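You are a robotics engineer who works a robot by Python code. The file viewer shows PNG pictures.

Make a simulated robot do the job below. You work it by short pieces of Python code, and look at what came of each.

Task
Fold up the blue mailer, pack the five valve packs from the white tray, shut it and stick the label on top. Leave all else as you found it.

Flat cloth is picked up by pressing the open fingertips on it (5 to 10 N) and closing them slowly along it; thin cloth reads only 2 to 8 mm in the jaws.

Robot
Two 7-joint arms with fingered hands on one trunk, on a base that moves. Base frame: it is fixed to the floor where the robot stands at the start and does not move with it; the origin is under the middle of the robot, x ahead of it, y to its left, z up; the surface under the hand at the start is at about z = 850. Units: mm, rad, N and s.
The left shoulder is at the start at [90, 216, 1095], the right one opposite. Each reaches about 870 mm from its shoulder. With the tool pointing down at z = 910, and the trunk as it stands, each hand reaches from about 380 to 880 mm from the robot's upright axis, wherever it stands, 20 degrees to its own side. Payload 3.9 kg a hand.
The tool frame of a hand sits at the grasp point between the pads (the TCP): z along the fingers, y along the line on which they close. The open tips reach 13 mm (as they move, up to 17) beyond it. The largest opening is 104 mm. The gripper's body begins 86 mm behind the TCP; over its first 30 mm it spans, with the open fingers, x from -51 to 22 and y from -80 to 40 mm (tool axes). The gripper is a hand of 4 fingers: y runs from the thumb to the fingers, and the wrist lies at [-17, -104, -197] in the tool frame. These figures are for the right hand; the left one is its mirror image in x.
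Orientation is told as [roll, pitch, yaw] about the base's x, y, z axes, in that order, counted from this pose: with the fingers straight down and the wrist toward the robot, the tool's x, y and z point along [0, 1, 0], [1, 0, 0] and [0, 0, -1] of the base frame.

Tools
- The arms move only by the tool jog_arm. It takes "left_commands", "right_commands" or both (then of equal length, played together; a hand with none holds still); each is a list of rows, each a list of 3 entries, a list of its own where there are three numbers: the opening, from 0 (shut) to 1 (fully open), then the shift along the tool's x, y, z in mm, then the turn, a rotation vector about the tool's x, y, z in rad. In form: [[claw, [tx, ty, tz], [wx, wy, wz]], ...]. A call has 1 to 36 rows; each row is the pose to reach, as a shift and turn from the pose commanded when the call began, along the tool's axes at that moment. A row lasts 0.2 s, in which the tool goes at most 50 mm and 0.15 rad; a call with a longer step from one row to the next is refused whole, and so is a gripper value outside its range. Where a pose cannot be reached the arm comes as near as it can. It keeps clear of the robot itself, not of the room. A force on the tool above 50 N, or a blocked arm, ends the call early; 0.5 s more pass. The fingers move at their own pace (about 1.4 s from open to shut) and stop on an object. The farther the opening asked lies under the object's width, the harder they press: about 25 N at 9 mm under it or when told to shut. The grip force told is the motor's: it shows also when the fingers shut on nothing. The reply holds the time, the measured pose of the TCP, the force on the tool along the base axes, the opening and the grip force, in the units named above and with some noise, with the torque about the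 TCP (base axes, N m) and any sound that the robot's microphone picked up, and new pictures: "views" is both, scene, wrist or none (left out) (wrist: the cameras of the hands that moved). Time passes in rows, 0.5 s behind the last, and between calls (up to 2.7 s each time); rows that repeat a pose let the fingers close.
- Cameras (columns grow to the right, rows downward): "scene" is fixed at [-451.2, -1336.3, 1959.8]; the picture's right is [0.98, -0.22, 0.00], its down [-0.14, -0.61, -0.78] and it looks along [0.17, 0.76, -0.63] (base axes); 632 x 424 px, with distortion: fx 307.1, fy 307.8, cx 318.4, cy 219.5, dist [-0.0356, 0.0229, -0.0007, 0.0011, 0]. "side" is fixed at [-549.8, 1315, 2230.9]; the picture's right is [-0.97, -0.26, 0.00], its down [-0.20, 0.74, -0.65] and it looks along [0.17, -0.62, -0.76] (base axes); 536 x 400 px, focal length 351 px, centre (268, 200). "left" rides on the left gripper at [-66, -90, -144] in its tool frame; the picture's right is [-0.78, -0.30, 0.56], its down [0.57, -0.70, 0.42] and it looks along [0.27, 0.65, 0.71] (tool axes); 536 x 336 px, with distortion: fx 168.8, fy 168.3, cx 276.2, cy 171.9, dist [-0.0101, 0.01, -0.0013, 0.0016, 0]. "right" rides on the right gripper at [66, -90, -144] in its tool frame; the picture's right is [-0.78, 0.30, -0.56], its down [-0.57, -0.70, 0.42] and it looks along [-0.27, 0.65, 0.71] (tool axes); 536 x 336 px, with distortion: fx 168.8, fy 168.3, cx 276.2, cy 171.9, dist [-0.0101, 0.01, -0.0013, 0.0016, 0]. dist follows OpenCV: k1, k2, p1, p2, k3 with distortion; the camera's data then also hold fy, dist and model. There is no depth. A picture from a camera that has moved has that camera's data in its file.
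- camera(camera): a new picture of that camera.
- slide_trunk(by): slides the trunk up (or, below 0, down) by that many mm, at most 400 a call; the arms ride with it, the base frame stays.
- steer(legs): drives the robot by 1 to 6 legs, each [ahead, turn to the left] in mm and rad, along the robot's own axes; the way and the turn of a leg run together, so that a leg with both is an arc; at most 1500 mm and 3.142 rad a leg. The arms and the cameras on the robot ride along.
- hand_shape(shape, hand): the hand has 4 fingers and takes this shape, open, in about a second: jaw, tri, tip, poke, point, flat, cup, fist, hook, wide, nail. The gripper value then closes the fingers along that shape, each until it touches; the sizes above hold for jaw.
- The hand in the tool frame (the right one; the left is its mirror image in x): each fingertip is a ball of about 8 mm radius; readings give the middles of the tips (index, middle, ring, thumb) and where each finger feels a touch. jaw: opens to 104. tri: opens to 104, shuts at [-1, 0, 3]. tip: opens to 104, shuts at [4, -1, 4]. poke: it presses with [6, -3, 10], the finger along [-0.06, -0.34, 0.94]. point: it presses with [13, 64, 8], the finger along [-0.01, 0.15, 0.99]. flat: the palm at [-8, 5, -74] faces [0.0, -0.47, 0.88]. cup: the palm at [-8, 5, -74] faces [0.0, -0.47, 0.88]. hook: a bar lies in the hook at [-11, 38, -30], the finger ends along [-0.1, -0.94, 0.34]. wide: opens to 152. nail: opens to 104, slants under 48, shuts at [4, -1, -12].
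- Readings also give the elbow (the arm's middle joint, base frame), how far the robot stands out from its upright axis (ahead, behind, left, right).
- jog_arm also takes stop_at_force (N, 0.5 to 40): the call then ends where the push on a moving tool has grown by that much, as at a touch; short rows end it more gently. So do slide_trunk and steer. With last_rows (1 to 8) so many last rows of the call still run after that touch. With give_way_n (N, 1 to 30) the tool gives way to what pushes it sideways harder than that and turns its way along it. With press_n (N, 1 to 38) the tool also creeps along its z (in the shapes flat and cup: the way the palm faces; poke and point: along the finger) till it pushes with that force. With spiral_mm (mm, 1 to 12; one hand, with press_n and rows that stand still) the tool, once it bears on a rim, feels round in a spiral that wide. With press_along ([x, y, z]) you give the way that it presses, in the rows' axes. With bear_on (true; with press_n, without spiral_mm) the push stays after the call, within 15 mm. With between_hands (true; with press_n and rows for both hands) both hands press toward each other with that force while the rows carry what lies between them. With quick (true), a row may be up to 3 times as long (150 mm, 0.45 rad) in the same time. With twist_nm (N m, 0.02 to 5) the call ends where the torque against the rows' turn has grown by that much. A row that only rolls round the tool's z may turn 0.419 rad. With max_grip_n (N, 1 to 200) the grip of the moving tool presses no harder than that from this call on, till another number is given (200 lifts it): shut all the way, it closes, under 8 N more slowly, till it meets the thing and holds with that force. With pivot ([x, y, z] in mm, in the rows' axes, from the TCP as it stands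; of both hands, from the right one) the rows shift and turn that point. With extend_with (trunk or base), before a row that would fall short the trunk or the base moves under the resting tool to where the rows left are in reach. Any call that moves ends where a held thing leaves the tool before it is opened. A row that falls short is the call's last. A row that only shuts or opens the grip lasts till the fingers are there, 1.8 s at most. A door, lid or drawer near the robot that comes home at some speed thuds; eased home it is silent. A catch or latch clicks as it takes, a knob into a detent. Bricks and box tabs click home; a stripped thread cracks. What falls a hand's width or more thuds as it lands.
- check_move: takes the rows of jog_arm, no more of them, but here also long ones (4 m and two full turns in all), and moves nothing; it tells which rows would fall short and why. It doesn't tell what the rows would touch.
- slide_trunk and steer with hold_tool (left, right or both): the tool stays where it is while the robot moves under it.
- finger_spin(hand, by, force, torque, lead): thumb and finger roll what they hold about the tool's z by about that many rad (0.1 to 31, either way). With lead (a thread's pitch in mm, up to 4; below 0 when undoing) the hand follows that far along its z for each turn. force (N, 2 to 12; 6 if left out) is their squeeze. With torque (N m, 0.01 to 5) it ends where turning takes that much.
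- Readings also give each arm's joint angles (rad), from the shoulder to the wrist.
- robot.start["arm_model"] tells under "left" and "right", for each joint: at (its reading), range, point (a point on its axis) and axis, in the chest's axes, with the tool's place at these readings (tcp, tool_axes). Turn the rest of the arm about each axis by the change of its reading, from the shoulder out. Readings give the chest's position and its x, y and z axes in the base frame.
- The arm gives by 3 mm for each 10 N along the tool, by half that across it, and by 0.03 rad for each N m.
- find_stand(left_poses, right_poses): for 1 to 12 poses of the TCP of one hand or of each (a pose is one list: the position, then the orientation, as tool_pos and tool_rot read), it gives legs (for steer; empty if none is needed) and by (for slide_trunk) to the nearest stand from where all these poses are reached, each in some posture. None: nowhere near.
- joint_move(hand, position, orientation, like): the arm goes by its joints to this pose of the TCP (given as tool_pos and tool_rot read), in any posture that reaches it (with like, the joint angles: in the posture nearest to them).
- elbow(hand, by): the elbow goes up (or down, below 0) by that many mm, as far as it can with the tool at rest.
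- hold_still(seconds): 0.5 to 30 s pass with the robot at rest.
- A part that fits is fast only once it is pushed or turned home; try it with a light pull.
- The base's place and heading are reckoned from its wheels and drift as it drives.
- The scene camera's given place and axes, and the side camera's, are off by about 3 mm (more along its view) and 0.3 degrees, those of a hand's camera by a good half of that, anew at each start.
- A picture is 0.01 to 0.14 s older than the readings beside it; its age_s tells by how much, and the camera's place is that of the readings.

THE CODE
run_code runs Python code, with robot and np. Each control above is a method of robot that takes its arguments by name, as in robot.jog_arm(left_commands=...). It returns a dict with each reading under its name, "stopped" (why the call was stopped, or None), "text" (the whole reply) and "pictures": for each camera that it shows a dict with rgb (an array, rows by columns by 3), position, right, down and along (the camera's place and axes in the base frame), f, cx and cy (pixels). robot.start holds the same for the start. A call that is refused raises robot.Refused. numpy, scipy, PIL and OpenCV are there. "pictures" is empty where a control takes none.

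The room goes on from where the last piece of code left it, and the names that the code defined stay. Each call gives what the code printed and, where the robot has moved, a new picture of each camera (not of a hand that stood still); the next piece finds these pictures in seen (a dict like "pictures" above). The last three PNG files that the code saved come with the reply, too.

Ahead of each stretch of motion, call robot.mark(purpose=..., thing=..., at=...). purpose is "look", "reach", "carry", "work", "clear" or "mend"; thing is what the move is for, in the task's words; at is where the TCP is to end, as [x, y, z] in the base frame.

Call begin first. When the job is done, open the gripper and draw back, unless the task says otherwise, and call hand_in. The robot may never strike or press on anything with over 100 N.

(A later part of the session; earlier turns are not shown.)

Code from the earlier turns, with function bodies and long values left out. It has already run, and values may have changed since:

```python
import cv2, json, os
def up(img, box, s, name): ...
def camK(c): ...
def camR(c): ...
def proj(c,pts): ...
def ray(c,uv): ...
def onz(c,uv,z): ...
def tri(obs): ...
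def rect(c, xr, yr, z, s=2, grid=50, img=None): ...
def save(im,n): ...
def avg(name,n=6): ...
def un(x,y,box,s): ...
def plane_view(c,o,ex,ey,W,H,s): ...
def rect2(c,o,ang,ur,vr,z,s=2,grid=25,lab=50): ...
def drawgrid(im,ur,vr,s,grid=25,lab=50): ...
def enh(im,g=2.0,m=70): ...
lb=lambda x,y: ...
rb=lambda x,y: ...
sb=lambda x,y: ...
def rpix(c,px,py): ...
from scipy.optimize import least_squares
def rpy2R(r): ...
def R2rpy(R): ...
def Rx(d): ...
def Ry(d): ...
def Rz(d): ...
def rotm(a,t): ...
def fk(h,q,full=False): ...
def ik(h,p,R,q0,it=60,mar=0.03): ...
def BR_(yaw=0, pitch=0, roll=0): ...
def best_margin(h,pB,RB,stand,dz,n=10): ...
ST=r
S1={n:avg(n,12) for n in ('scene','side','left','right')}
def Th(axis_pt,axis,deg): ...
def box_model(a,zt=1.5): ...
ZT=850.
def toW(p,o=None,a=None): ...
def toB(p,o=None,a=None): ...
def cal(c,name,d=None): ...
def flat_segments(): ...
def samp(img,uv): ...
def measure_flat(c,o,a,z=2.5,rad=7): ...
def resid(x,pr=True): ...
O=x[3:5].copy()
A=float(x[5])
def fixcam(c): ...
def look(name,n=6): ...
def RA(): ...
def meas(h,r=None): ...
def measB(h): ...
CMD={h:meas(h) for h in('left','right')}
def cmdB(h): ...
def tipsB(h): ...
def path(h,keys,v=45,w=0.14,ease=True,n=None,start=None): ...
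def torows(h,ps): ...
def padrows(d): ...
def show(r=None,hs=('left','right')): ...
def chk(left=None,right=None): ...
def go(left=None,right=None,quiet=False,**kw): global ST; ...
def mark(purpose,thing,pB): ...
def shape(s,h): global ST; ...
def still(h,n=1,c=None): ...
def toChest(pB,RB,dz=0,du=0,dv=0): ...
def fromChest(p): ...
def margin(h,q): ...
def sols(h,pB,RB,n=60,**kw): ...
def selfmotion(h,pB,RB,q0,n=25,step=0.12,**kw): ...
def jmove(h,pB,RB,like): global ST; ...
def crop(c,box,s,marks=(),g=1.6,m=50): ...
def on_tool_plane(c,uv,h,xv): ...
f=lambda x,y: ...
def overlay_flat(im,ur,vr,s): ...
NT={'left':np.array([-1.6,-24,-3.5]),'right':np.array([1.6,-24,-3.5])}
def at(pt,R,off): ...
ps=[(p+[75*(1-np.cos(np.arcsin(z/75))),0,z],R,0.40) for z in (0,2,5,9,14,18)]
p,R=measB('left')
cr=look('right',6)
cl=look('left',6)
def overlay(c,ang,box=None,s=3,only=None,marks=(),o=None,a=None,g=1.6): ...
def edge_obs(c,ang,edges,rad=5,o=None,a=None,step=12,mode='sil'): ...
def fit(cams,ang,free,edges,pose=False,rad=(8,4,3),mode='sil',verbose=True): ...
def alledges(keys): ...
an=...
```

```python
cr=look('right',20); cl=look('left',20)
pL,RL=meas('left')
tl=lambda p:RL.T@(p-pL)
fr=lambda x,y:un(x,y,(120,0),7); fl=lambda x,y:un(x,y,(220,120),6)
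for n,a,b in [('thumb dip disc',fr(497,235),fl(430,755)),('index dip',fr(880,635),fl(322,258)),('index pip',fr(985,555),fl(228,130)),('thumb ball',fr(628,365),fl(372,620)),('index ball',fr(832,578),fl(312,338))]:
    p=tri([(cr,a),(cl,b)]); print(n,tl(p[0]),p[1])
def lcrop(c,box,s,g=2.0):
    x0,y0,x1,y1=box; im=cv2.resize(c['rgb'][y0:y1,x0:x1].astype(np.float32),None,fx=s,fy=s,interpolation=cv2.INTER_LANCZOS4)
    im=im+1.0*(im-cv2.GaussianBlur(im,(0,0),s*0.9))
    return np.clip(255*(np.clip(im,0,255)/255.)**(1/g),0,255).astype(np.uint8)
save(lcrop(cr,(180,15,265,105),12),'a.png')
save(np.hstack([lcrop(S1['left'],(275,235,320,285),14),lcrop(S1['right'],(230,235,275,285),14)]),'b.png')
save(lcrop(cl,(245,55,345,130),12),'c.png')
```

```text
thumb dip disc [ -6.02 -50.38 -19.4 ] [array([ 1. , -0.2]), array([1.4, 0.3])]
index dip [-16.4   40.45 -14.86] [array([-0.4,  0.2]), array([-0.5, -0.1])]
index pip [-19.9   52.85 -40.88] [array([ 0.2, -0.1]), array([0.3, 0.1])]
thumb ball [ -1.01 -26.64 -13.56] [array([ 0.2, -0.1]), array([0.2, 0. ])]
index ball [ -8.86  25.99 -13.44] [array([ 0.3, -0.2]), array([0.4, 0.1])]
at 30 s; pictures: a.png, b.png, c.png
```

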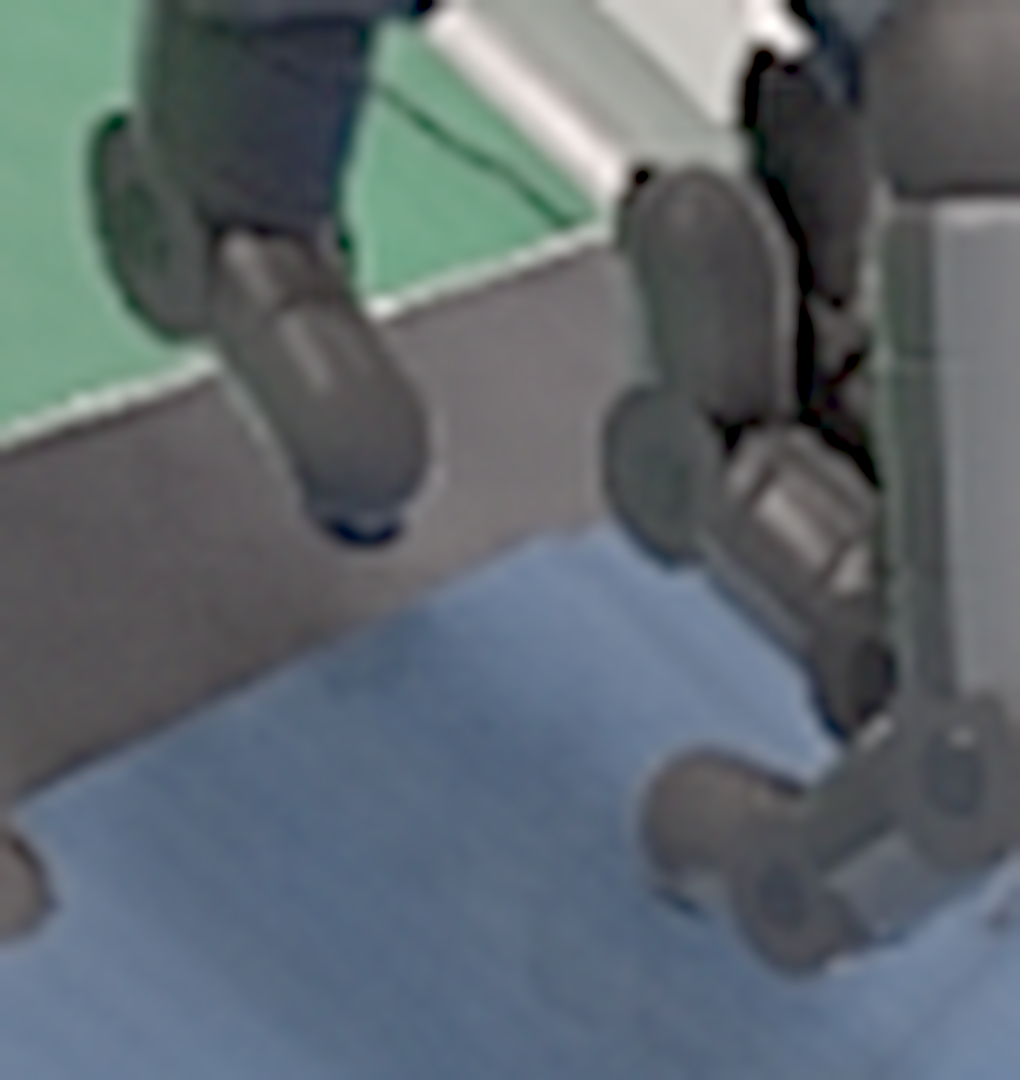

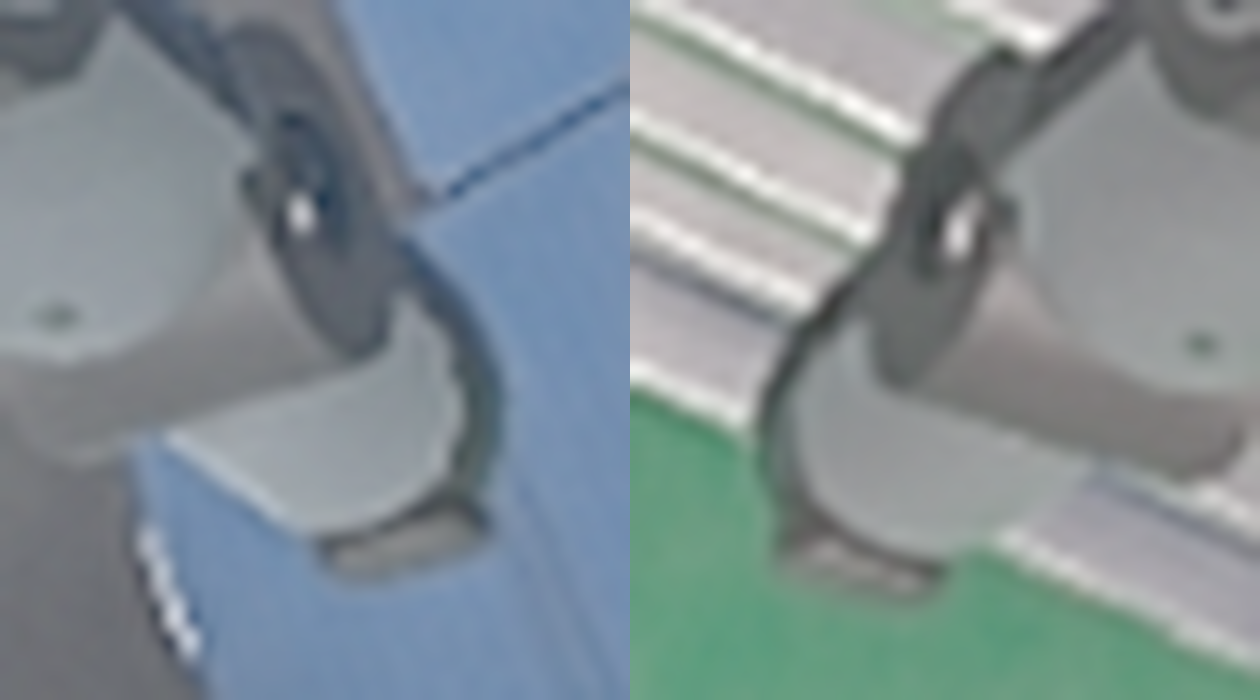

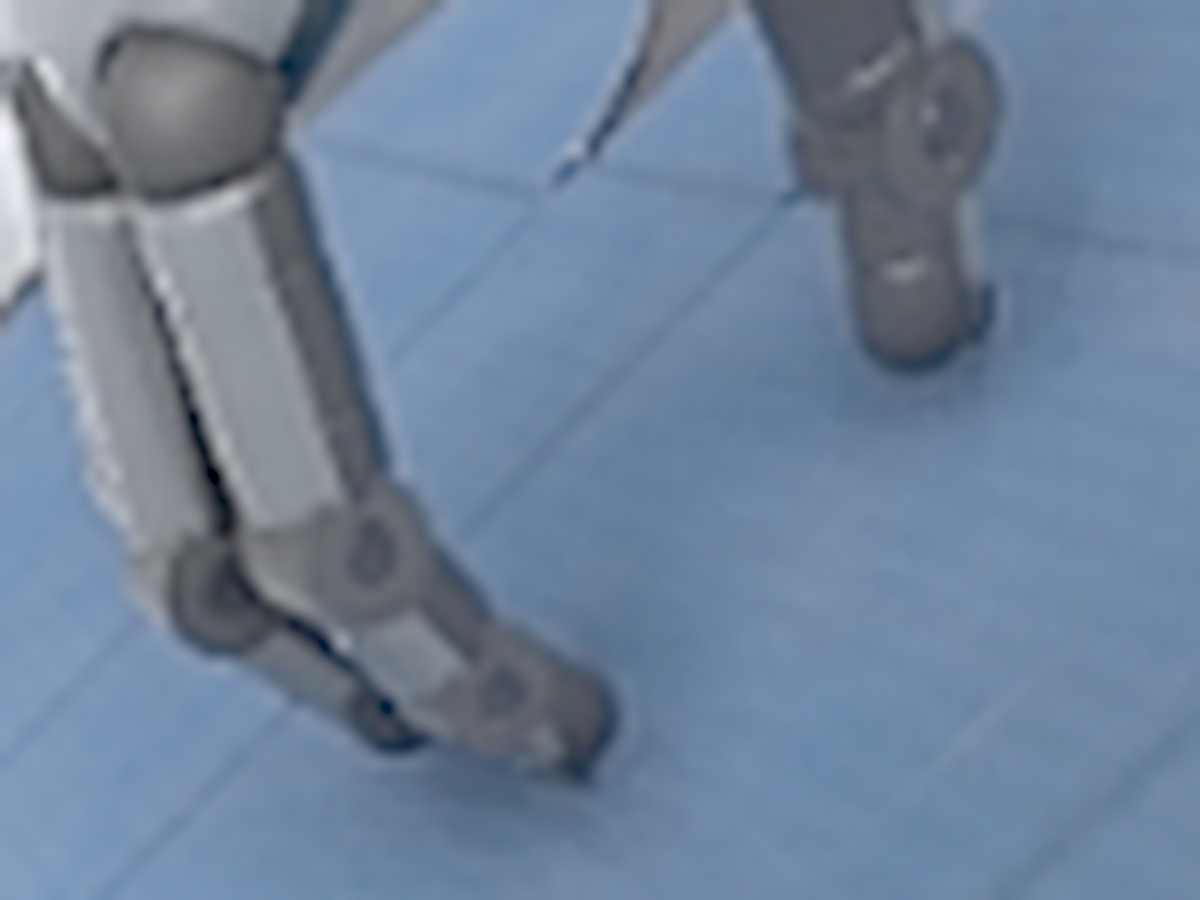

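```python
R1=BR_(-6,-3)
p1=np.array([-127,58,12.])
mark('mend','blue mailer',p1)
go(path('left',[(p1,R1,0.56)],v=10,n=3))
print(ST['left_fingertips'])
cr=look('right',12); cl=look('left',12)
save(lcrop(cr,(170,15,265,105),11),'a.png'); save(lcrop(cl,(230,130,320,280),7),'b.png')
```

```text
left pos [-126.86   58.69   11.8 ] rpy [-0.06 -2.86 -5.88] cmd [-127.   58.   12.] F [0.38 0.12 0.6 ] T [0.03, -0.0, 0.03] open 57.7 grip 0.0
   tips [[-92.5, 45.6, 19.2], [-132.0, 70.2, 56.9], [-134.3, 90.0, 65.0], [-165.0, 61.9, 17.2]] q [0.843, 0.665, -1.482, 2.204, 0.166, -1.573, 1.676] elbow [-243.87  434.08  203.8 ]
  > right_still pressing with: 12
  > right_touch: [-, [-8.8, 32.8, 12.8], -, [4.3, -39.5, 12.0]]
  > left joints allow a turn about the tool's z of: [1.396, -0.524]
[[-9.5, 35.8, -5.6], [10.9, -4.0, -45.4], [30.3, -7.9, -53.7], [-0.7, -38.0, -7.3]]
at 31 s; pictures: scene, left, side, a.png, b.png
```

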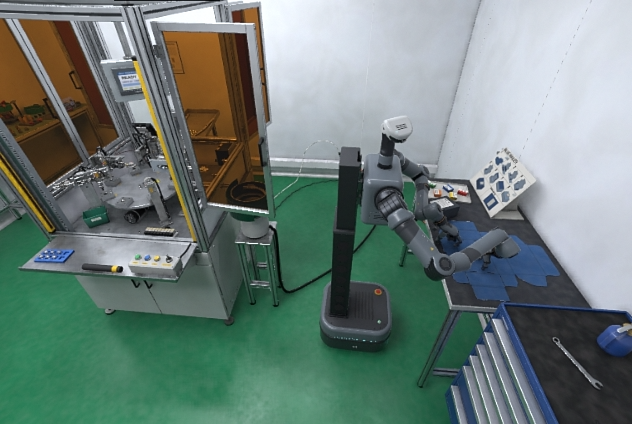

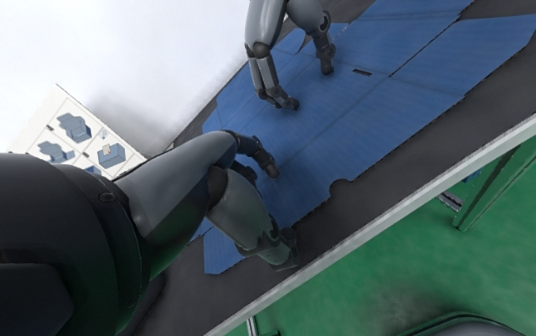

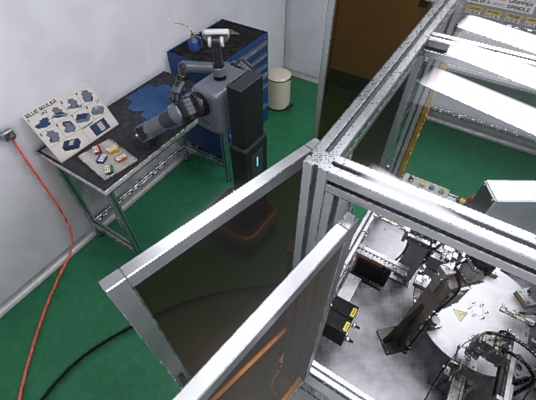

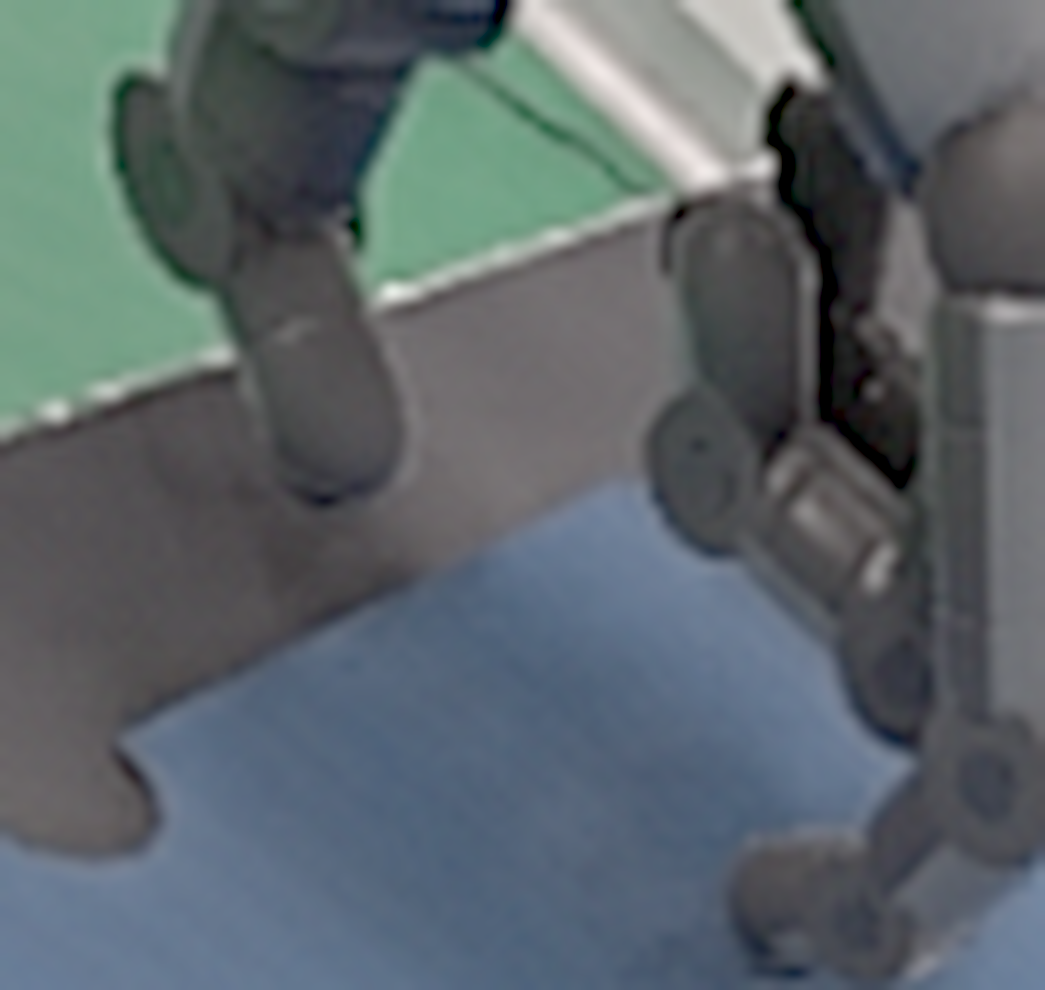

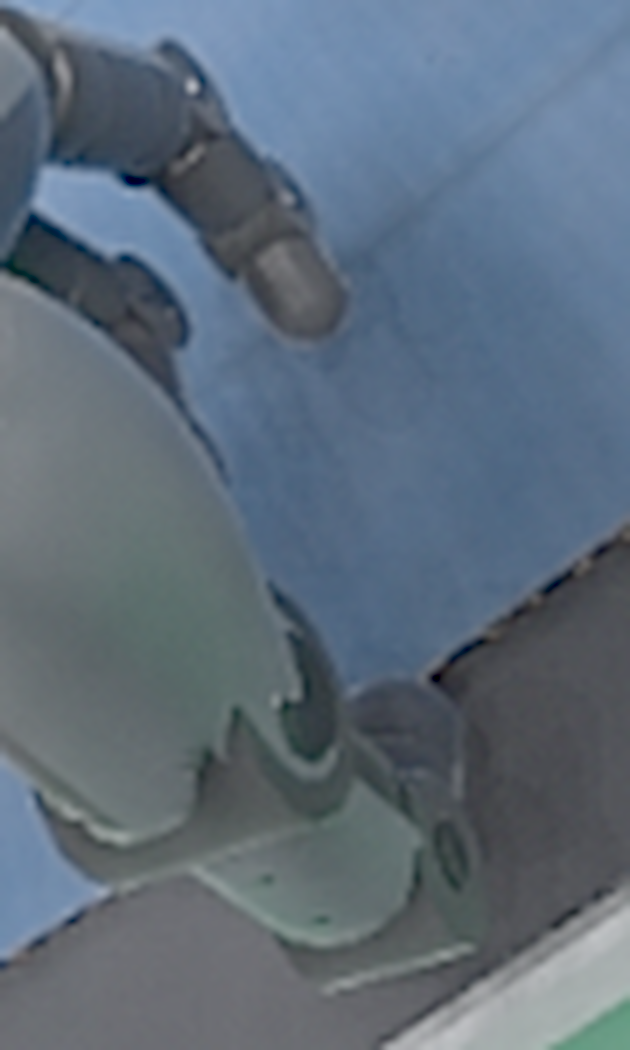

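```python
NT['left']=np.array([-0.7,-37.0,3.3])
R1=BR_(-4,-5.5)
p1=at((-159,60,1.0),R1,NT['left'])
mark('work','blue mailer',p1+[10,0,-2])
go(path('left',[(p1,R1,0.56)],v=6,n=2),quiet=True)
p,R=cmdB('left')
ps=[(p+[d,0,0],R,0.56) for d in (0,0,0,0,0,1.5,3,4.5,6,7.5,9,10.5,11.5,11.5)]
go(ps,press_n=4)
p,R=measB('left'); print('nail',p+R@NT['left'],ST['left_fingertips'])
cr=look('right',12); cl=look('left',12)
save(lcrop(cr,(170,15,265,105),11),'a.png'); save(lcrop(cl,(230,130,320,280),7),'b.png')
```

```text
left pos [-114.35   57.59    7.6 ] rpy [ 0.34 -5.1  -4.33] cmd [-114.35   57.59    7.6 ] F [-4.76  0.81  1.5 ] T [-0.01, 0.07, -0.01] open 58.4 grip 0.1
   tips [[-80.0, 45.4, 16.3], [-121.6, 68.8, 52.5], [-124.7, 88.4, 60.6], [-152.7, 60.9, 10.7]] q [0.841, 0.648, -1.487, 2.157, 0.127, -1.571, 1.689] elbow [-242.04  430.57  204.1 ]
  > left_touch: [-, -, -, [3.6, -34.2, 3.0]]
  > right_still pressing with: 12
  > right_touch: [[13.8, 35.3, 11.8], [-7.7, 32.1, 12.0], -, [2.6, -40.1, 12.5]]
  > left joints allow a turn about the tool's z of: [1.571, -0.524]
nail [-150.86   59.67    1.02] [[-9.5, 35.8, -5.6], [10.9, -4.0, -45.4], [30.3, -7.9, -53.7], [0.4, -38.1, -6.5]]
at 35 s; pictures: scene, left, side, a.png, b.png
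```

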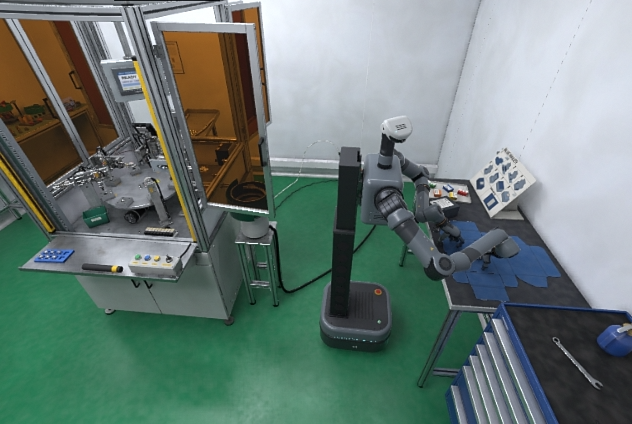

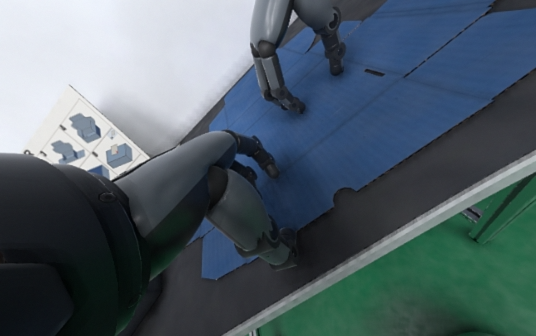

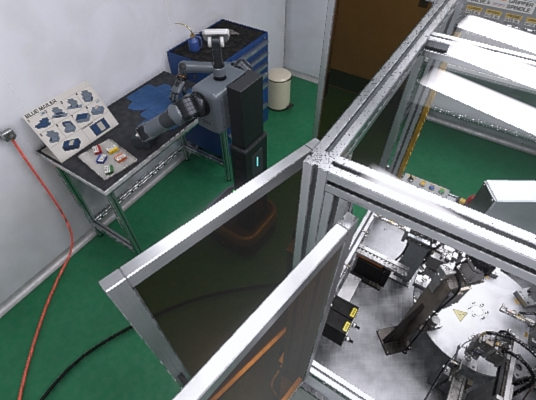

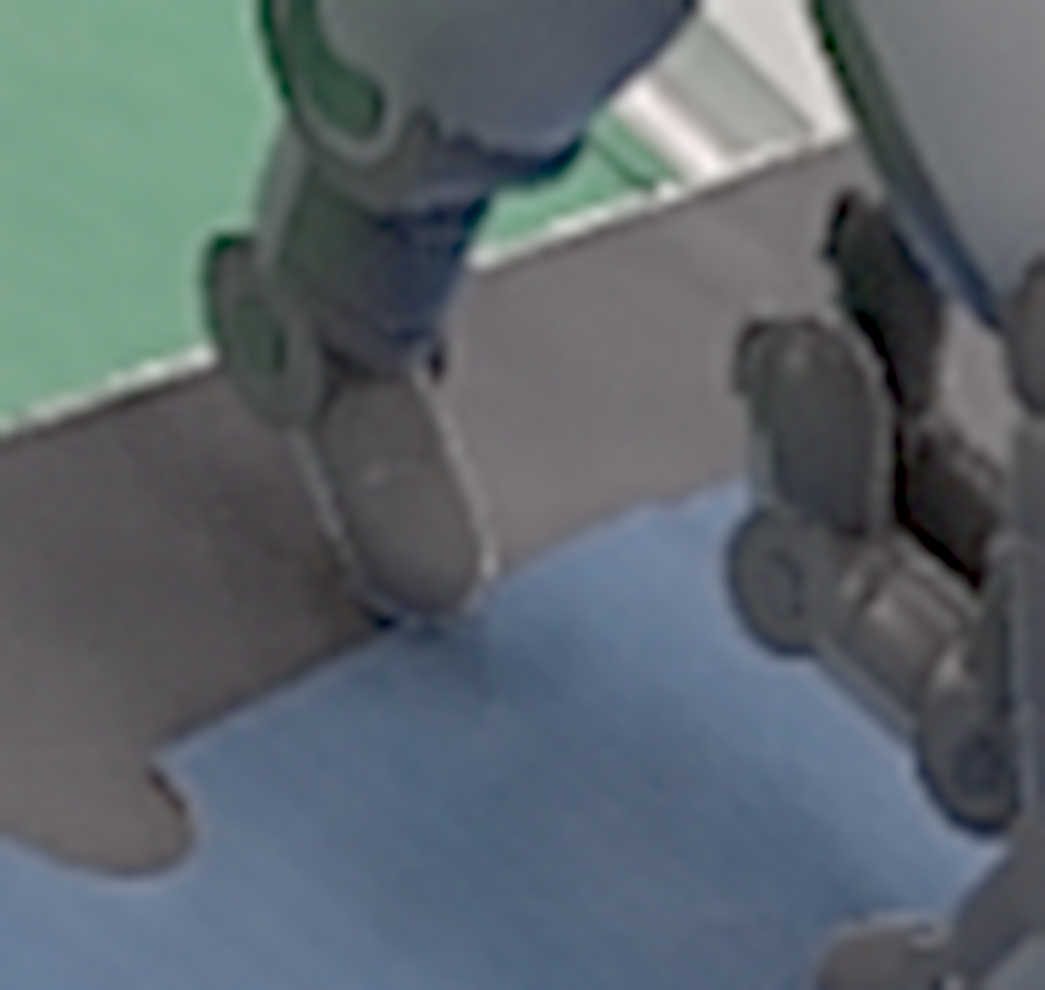

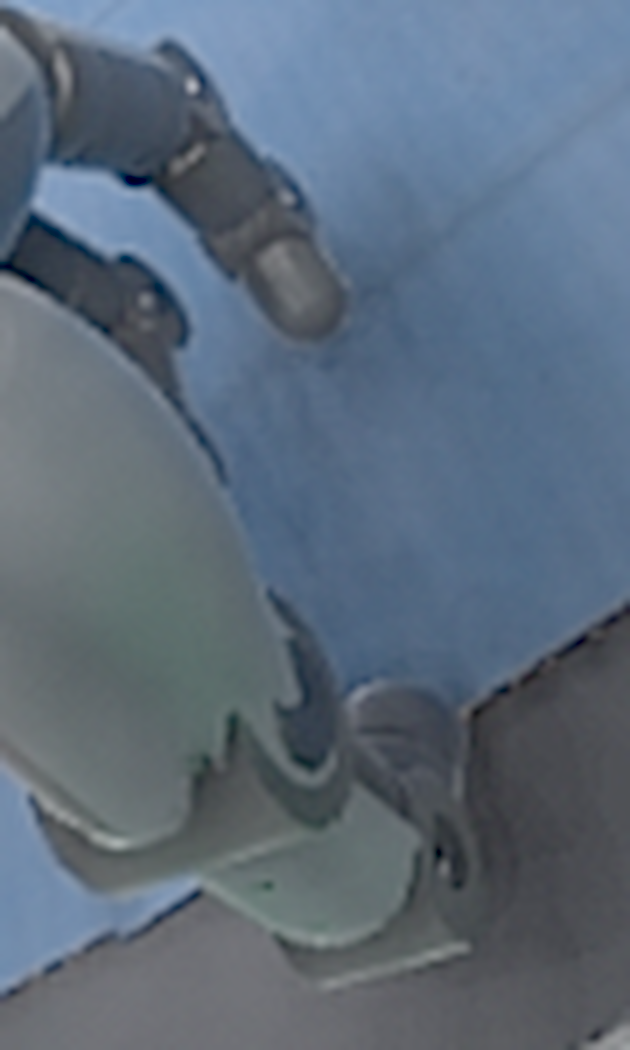

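```python
p,R=cmdB('left')
mark('work','blue mailer',p+[2.8,0,7])
ps=[(p+[a,0,z],R,0.56) for a,z in ((1,0),(2,0),(2.2,1),(2.3,2),(2.4,3.5),(2.6,5),(2.8,7),(2.8,7),(2.8,7))]
go(ps)
p,R=measB('left'); print('nail',p+R@NT['left'],ST['left_fingertips'])
cr2=look('right',12); cl=look('left',12)
save(lcrop(cr2,(170,15,265,105),11),'a.png'); save(lcrop(cl,(230,130,320,280),7),'b.png')
for c in ([cr],[cr2]): an,_,_=fit(c,{'F':3},['F'],[('F',1),('F',4)])
```

```text
left pos [-109.73   59.57   13.4 ] rpy [ 0.34 -5.16 -4.39] cmd [-111.55   57.59   14.6 ] F [-4.19  0.99 -1.5 ] T [-0.01, 0.01, -0.01] open 58.3 grip 0.0
   tips [[-75.4, 47.4, 22.1], [-117.0, 70.8, 58.3], [-120.1, 90.4, 66.4], [-148.1, 62.9, 16.5]] q [0.846, 0.653, -1.473, 2.166, 0.138, -1.576, 1.681] elbow [-240.91  431.65  202.3 ]
  > left_mean force: [-4.4, 2.93, -0.8]
  > left_touch: [-, -, -, [4.8, -36.4, 2.8]]
  > right_mean force: [1.25, -0.54, 11.33]
  > right_still pressing with: 12
  > right_touch: [[14.1, 36.2, 12.5], [-9.8, 31.6, 13.1], -, [4.4, -39.6, 13.3]]
  > left joints allow a turn about the tool's z of: [1.571, -0.524]
nail [-146.23   61.68    6.78] [[-9.5, 35.8, -5.6], [10.9, -4.0, -45.4], [30.3, -7.9, -53.7], [0.4, -38.1, -6.5]]
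{'F': -1.3} n [9] med 0.67 
{'F': 2.2} n [6] med 0.71
at 37 s; pictures: scene, left, side, a.png, b.png
```

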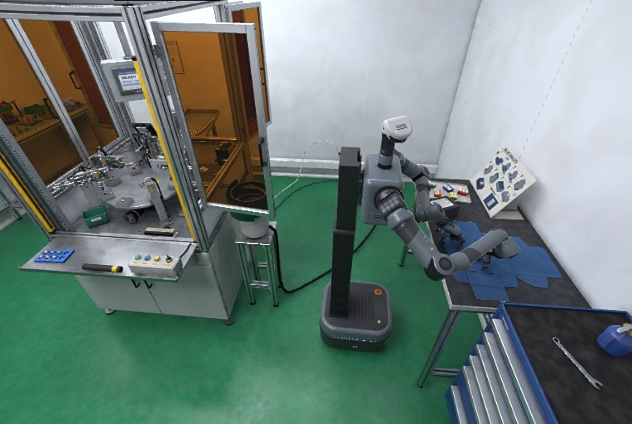

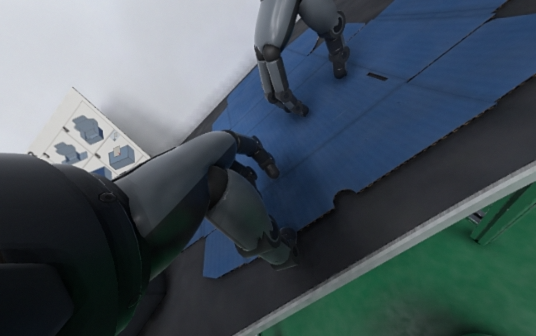

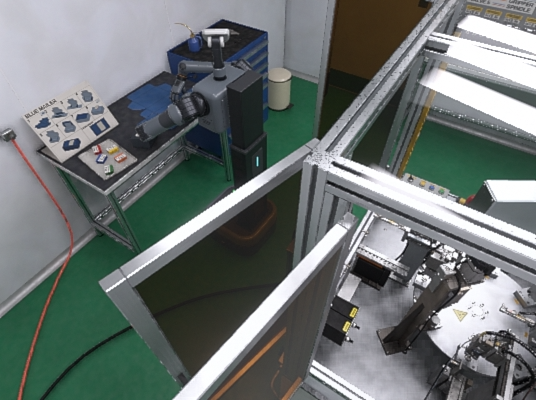

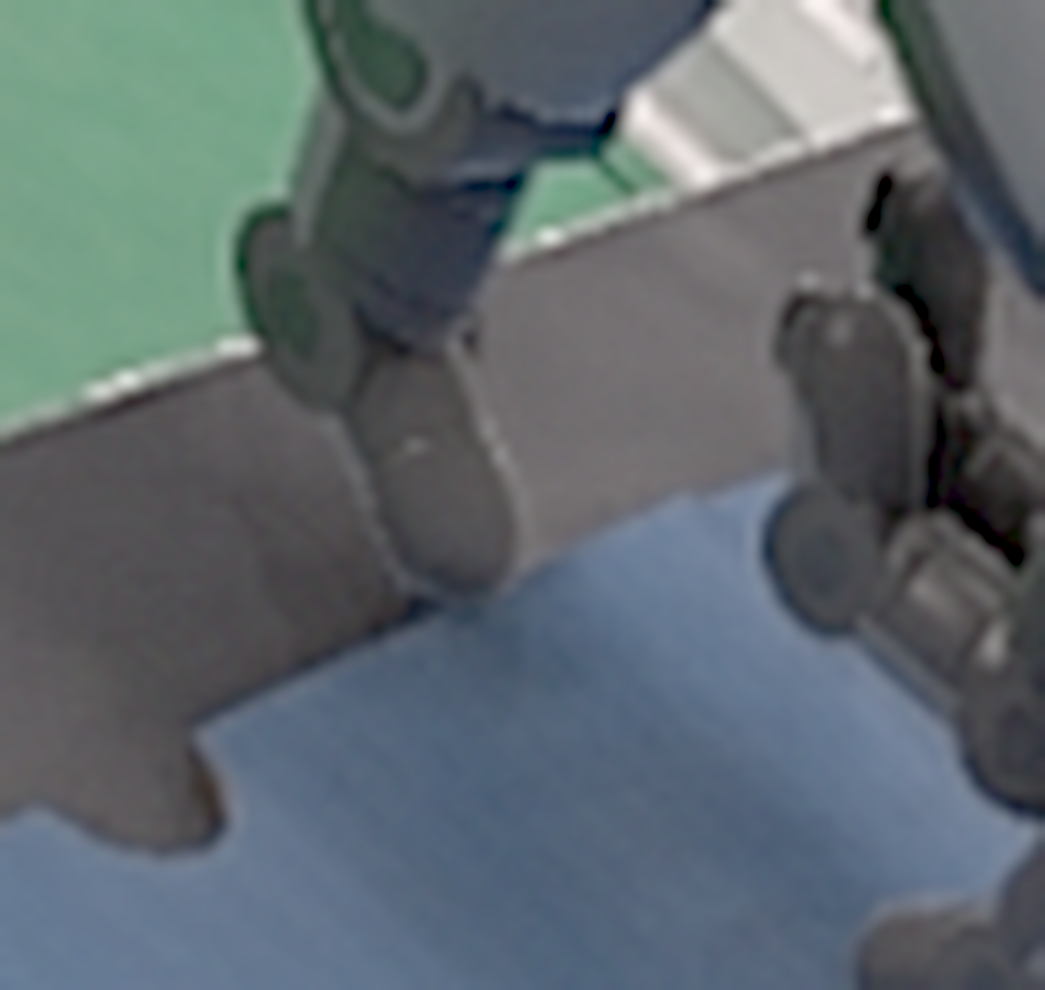

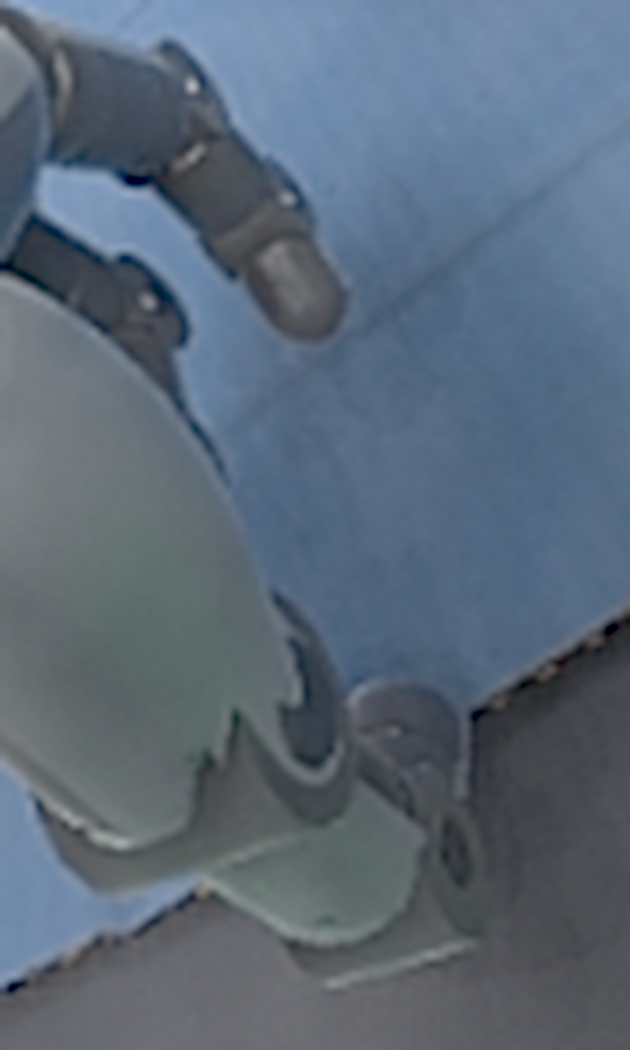

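```python
E_flat=[('Ir',0),('Ir',1),('Ir',2),('Fer',2),('Fer',4),('F',1),('F',4),('Fel',2),('Fel',4),('Sr',0)]
an,o_,a_=fit([cl,cr2],{'F':4},['F'],E_flat,pose=True)
p,R=cmdB('left')
def arcF(th,r=75.0): return np.array([-r*np.cos(np.radians(th)),0,r*np.sin(np.radians(th))])
ps=[(p+arcF(t,75-0.012*t)-arcF(4.5),R,0.56) for t in (6.5,9.5,13,17,22,27,33,39,45,45,45)]
mark('work','blue mailer',ps[-1][0])
go(ps)
p,R=measB('left'); print('nail',p+R@NT['left'],ST['left_fingertips'])
cr=look('right',6); cl=look('left',6)
save(lcrop(cr,(60,0,340,200),4,1.5),'a.png')
```

```text
{'F': 5.7} n [25, 19] med 0.1 ('pose', array([ 5.08, -2.86]), np.float64(-2.17))
left pos [-86.52  57.42  62.1 ] rpy [ 0.34 -5.33 -4.27] cmd [-89.44  57.59  61.37] F [-0.57  0.14  0.4 ] T [-0.02, 0.0, -0.02] open 58.2 grip 0.0
   tips [[-52.2, 45.3, 70.9], [-93.9, 68.6, 107.0], [-97.1, 88.3, 115.0], [-124.9, 60.7, 65.0]] q [0.915, 0.668, -1.363, 2.197, 0.264, -1.616, 1.616] elbow [-229.34  429.21  223.8 ]
  > left_mean force: [0.2, 0.05, 0.06]
  > right_mean force: [0.63, 0.22, 12.3]
  > right_still pressing with: 12
  > right_touch: [[14.2, 36.0, 11.2], [-9.0, 32.0, 13.6], -, [4.8, -38.9, 12.3]]
  > left joints allow a turn about the tool's z of: [4.712, -0.524]
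nail [-123.01   59.47   55.37] [[-9.5, 35.8, -5.6], [10.9, -4.0, -45.4], [30.3, -7.9, -53.7], [0.4, -38.1, -6.5]]
at 39 s; pictures: scene, left, side, a.png
```

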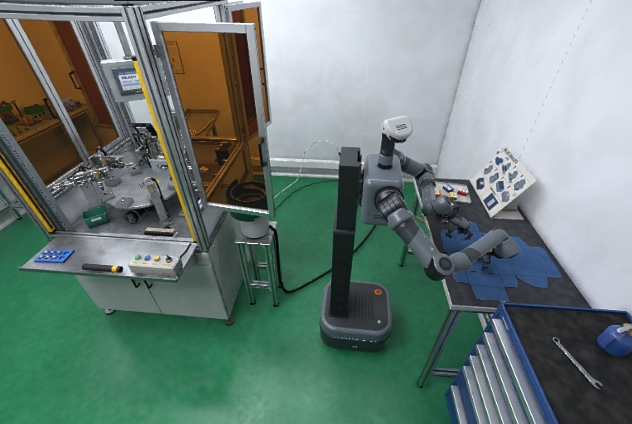

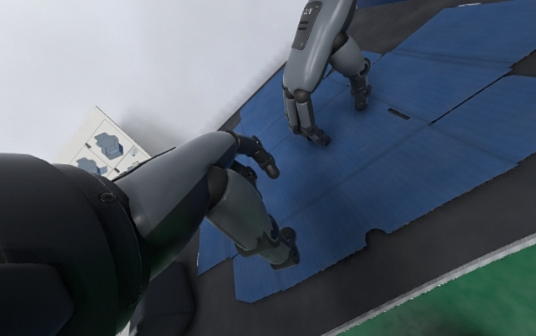

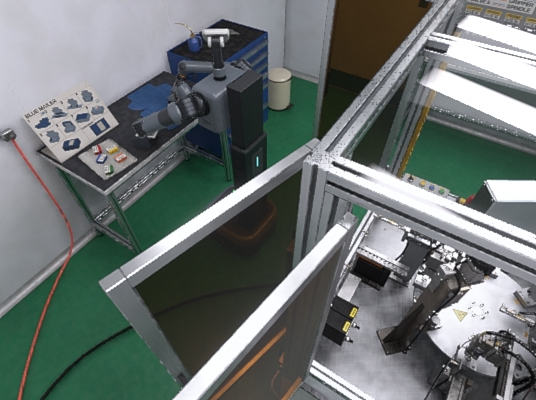

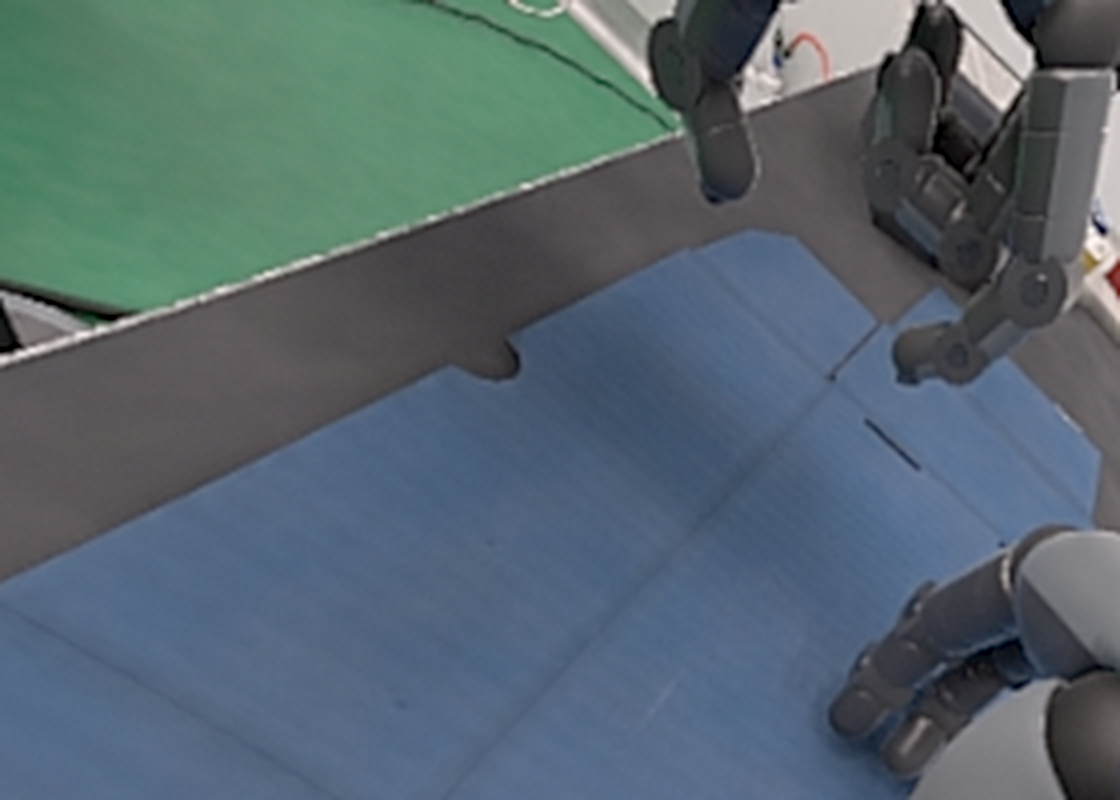

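```python
cr=look('right',12); cl=look('left',12); cs=look('scene',12)
def fit_flat(cams,o,a,z=3.0):
    for rad in (9,5):
        MS=[measure_flat(c,o,a,z,rad) for c in cams]
        def rs(x):
            return np.concatenate([((toB(onz(c,np.array([m[0] for m in M]),ZT+z),x[:2],x[2])[:,:2]-np.array([m[1] for m in M]))*np.array([m[2] for m in M])).sum(1) for c,M in zip(cams,MS) if M])
        so=least_squares(rs,np.r_[o,a],loss='cauchy'); o,a=so.x[:2],so.x[2]
    print('n',[len(M) for M in MS],'med',np.median(np.abs(so.fun)).round(2),'pose',toB(np.r_[o,ZT])[:2],round(np.degrees(a-A),2))
    return o,a
for c in (cr,cl,cs): fit_flat([c],o_,a_)
fit_flat([fixcam(cal(S1['scene'],'scene'))],O,A)
o_,a_=fit_flat([cr,cl],o_,a_)
save(overlay(cl,{},(160,0,536,336),3,o=o_,a=a_),'a.png'); save(overlay(cr,{},(0,0,400,336),3,o=o_,a=a_),'b.png')
```

```text
n [20] med 0.25 pose [ 3.89 -2.72] -2.17
n [21] med 0.33 pose [ 6.37 -2.65] -2.14
n [13] med 0.27 pose [ 4.94 -3.24] -1.97
n [10] med 0.14 pose [-1.09 -2.24] 0.09
n [18, 21] med 0.54 pose [ 5.6 -2.7] -2.15
at 39 s; pictures: a.png, b.png
```

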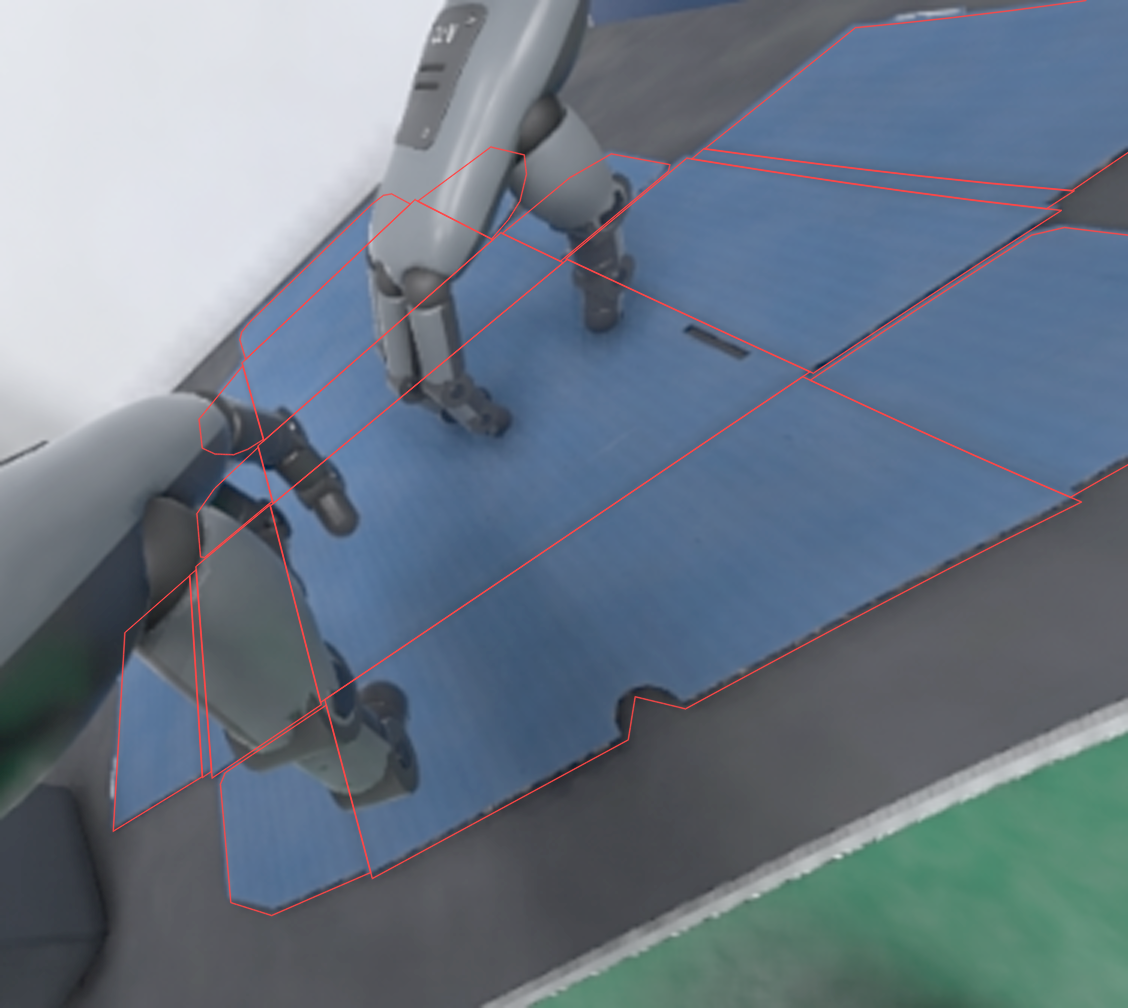

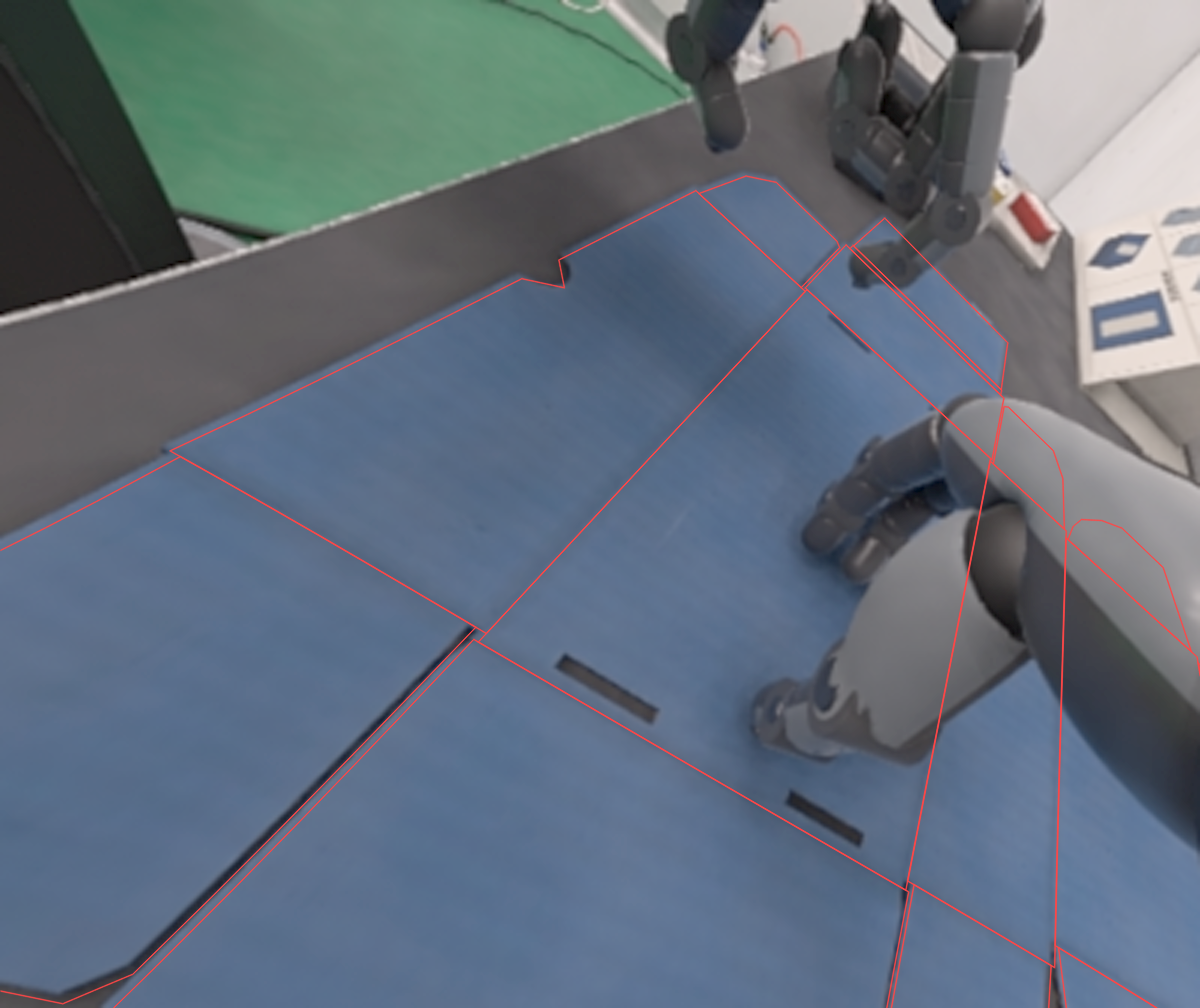

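```python
OT=O.copy(); AT=A
def toT(pB): return toB(toW(pB),OT,AT)
def fromT(pT): return toB(toW(pT,OT,AT))
O=np.array(o_); A=float(a_)
CMD['left']=meas('left'); CMD['right']=meas('right')
show()
for c,n in ((cl,'l'),(cr,'r')):
    im=rect2(c,OT,AT,(-215,-160),(-40,40),850,4).astype(float).mean((1,2)); g=np.abs(np.gradient(im)); print('table edge',n,-160-np.argmax(g[:140])/4)
pr=path('right',[((30,-72,40),None,0.8),((110,-92,38),None,1.0),((122,-95,21),BR_(90),1.0)],v=40)
chk(right=pr)
RB=BR_(-28,-22); TH=np.array([-0.7,-38.0,-7.3])
pl=path('left',[(at((-215,25,40),BR_(-20,-14),TH),BR_(-20,-14),0.56),(at((-232,18,-12),RB,TH),RB,0.56),(at((-208,15,-11),RB,TH),RB,0.56)],v=30)
chk(left=pl)
```

```text
left pos [-94.31  56.63  62.1 ] rpy [ 0.34 -5.33 -2.12] cmd [-94.31  56.63  62.1 ] F [-0.57  0.11  0.4 ] T [-0.02, 0.0, -0.02] open 58.2 grip 0.0
   tips [[-59.6, 45.8, 70.9], [-102.1, 67.6, 107.0], [-106.1, 87.1, 115.0], [-132.8, 58.4, 65.0]] q [0.915, 0.668, -1.363, 2.197, 0.264, -1.616, 1.616] elbow [-250.97  422.8   223.8 ]
right pos [  2.58 -62.9   16.4 ] rpy [-0.34  0.06 92.13] cmd [  2.58 -62.9   16.4 ] F [ 0.49  1.02 12.8 ] T [-0.04, 0.1, -0.01] open 52.3 grip 0.1
   tips [[-9.4, -29.4, 11.8], [11.9, -29.2, 12.7], [33.7, -27.9, 16.5], [4.2, -96.9, 14.0]] q [0.707, 0.853, -0.7, 1.627, 1.611, -1.272, -0.974] elbow [-288.44 -322.73  221.2 ]
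  > left_mean force: [0.2, 0.05, 0.06]
  > right_mean force: [0.63, 0.22, 12.3]
  > right_still pressing with: 12
  > right_touch: [[14.2, 36.0, 11.2], [-9.0, 32.0, 13.6], -, [4.8, -38.9, 12.3]]
  > left joints allow a turn about the tool's z of: [4.712, -0.524]
table edge l -190.25
table edge r -187.25
6 rows: every row is in reach
right fingertips at the last pose, as now bent (base frame): [[650.0, -527.0, 859.0], [669.0, -534.0, 858.0], [689.0, -541.0, 862.0], [636.0, -595.0, 860.0]]
7 rows: every row is in reach
left fingertips at the last pose, as now bent (base frame): [[414.0, -404.0, 864.0], [395.0, -351.0, 886.0], [404.0, -334.0, 893.0], [375.0, -347.0, 837.0]]
at 39 s; pictures: scene, side
```

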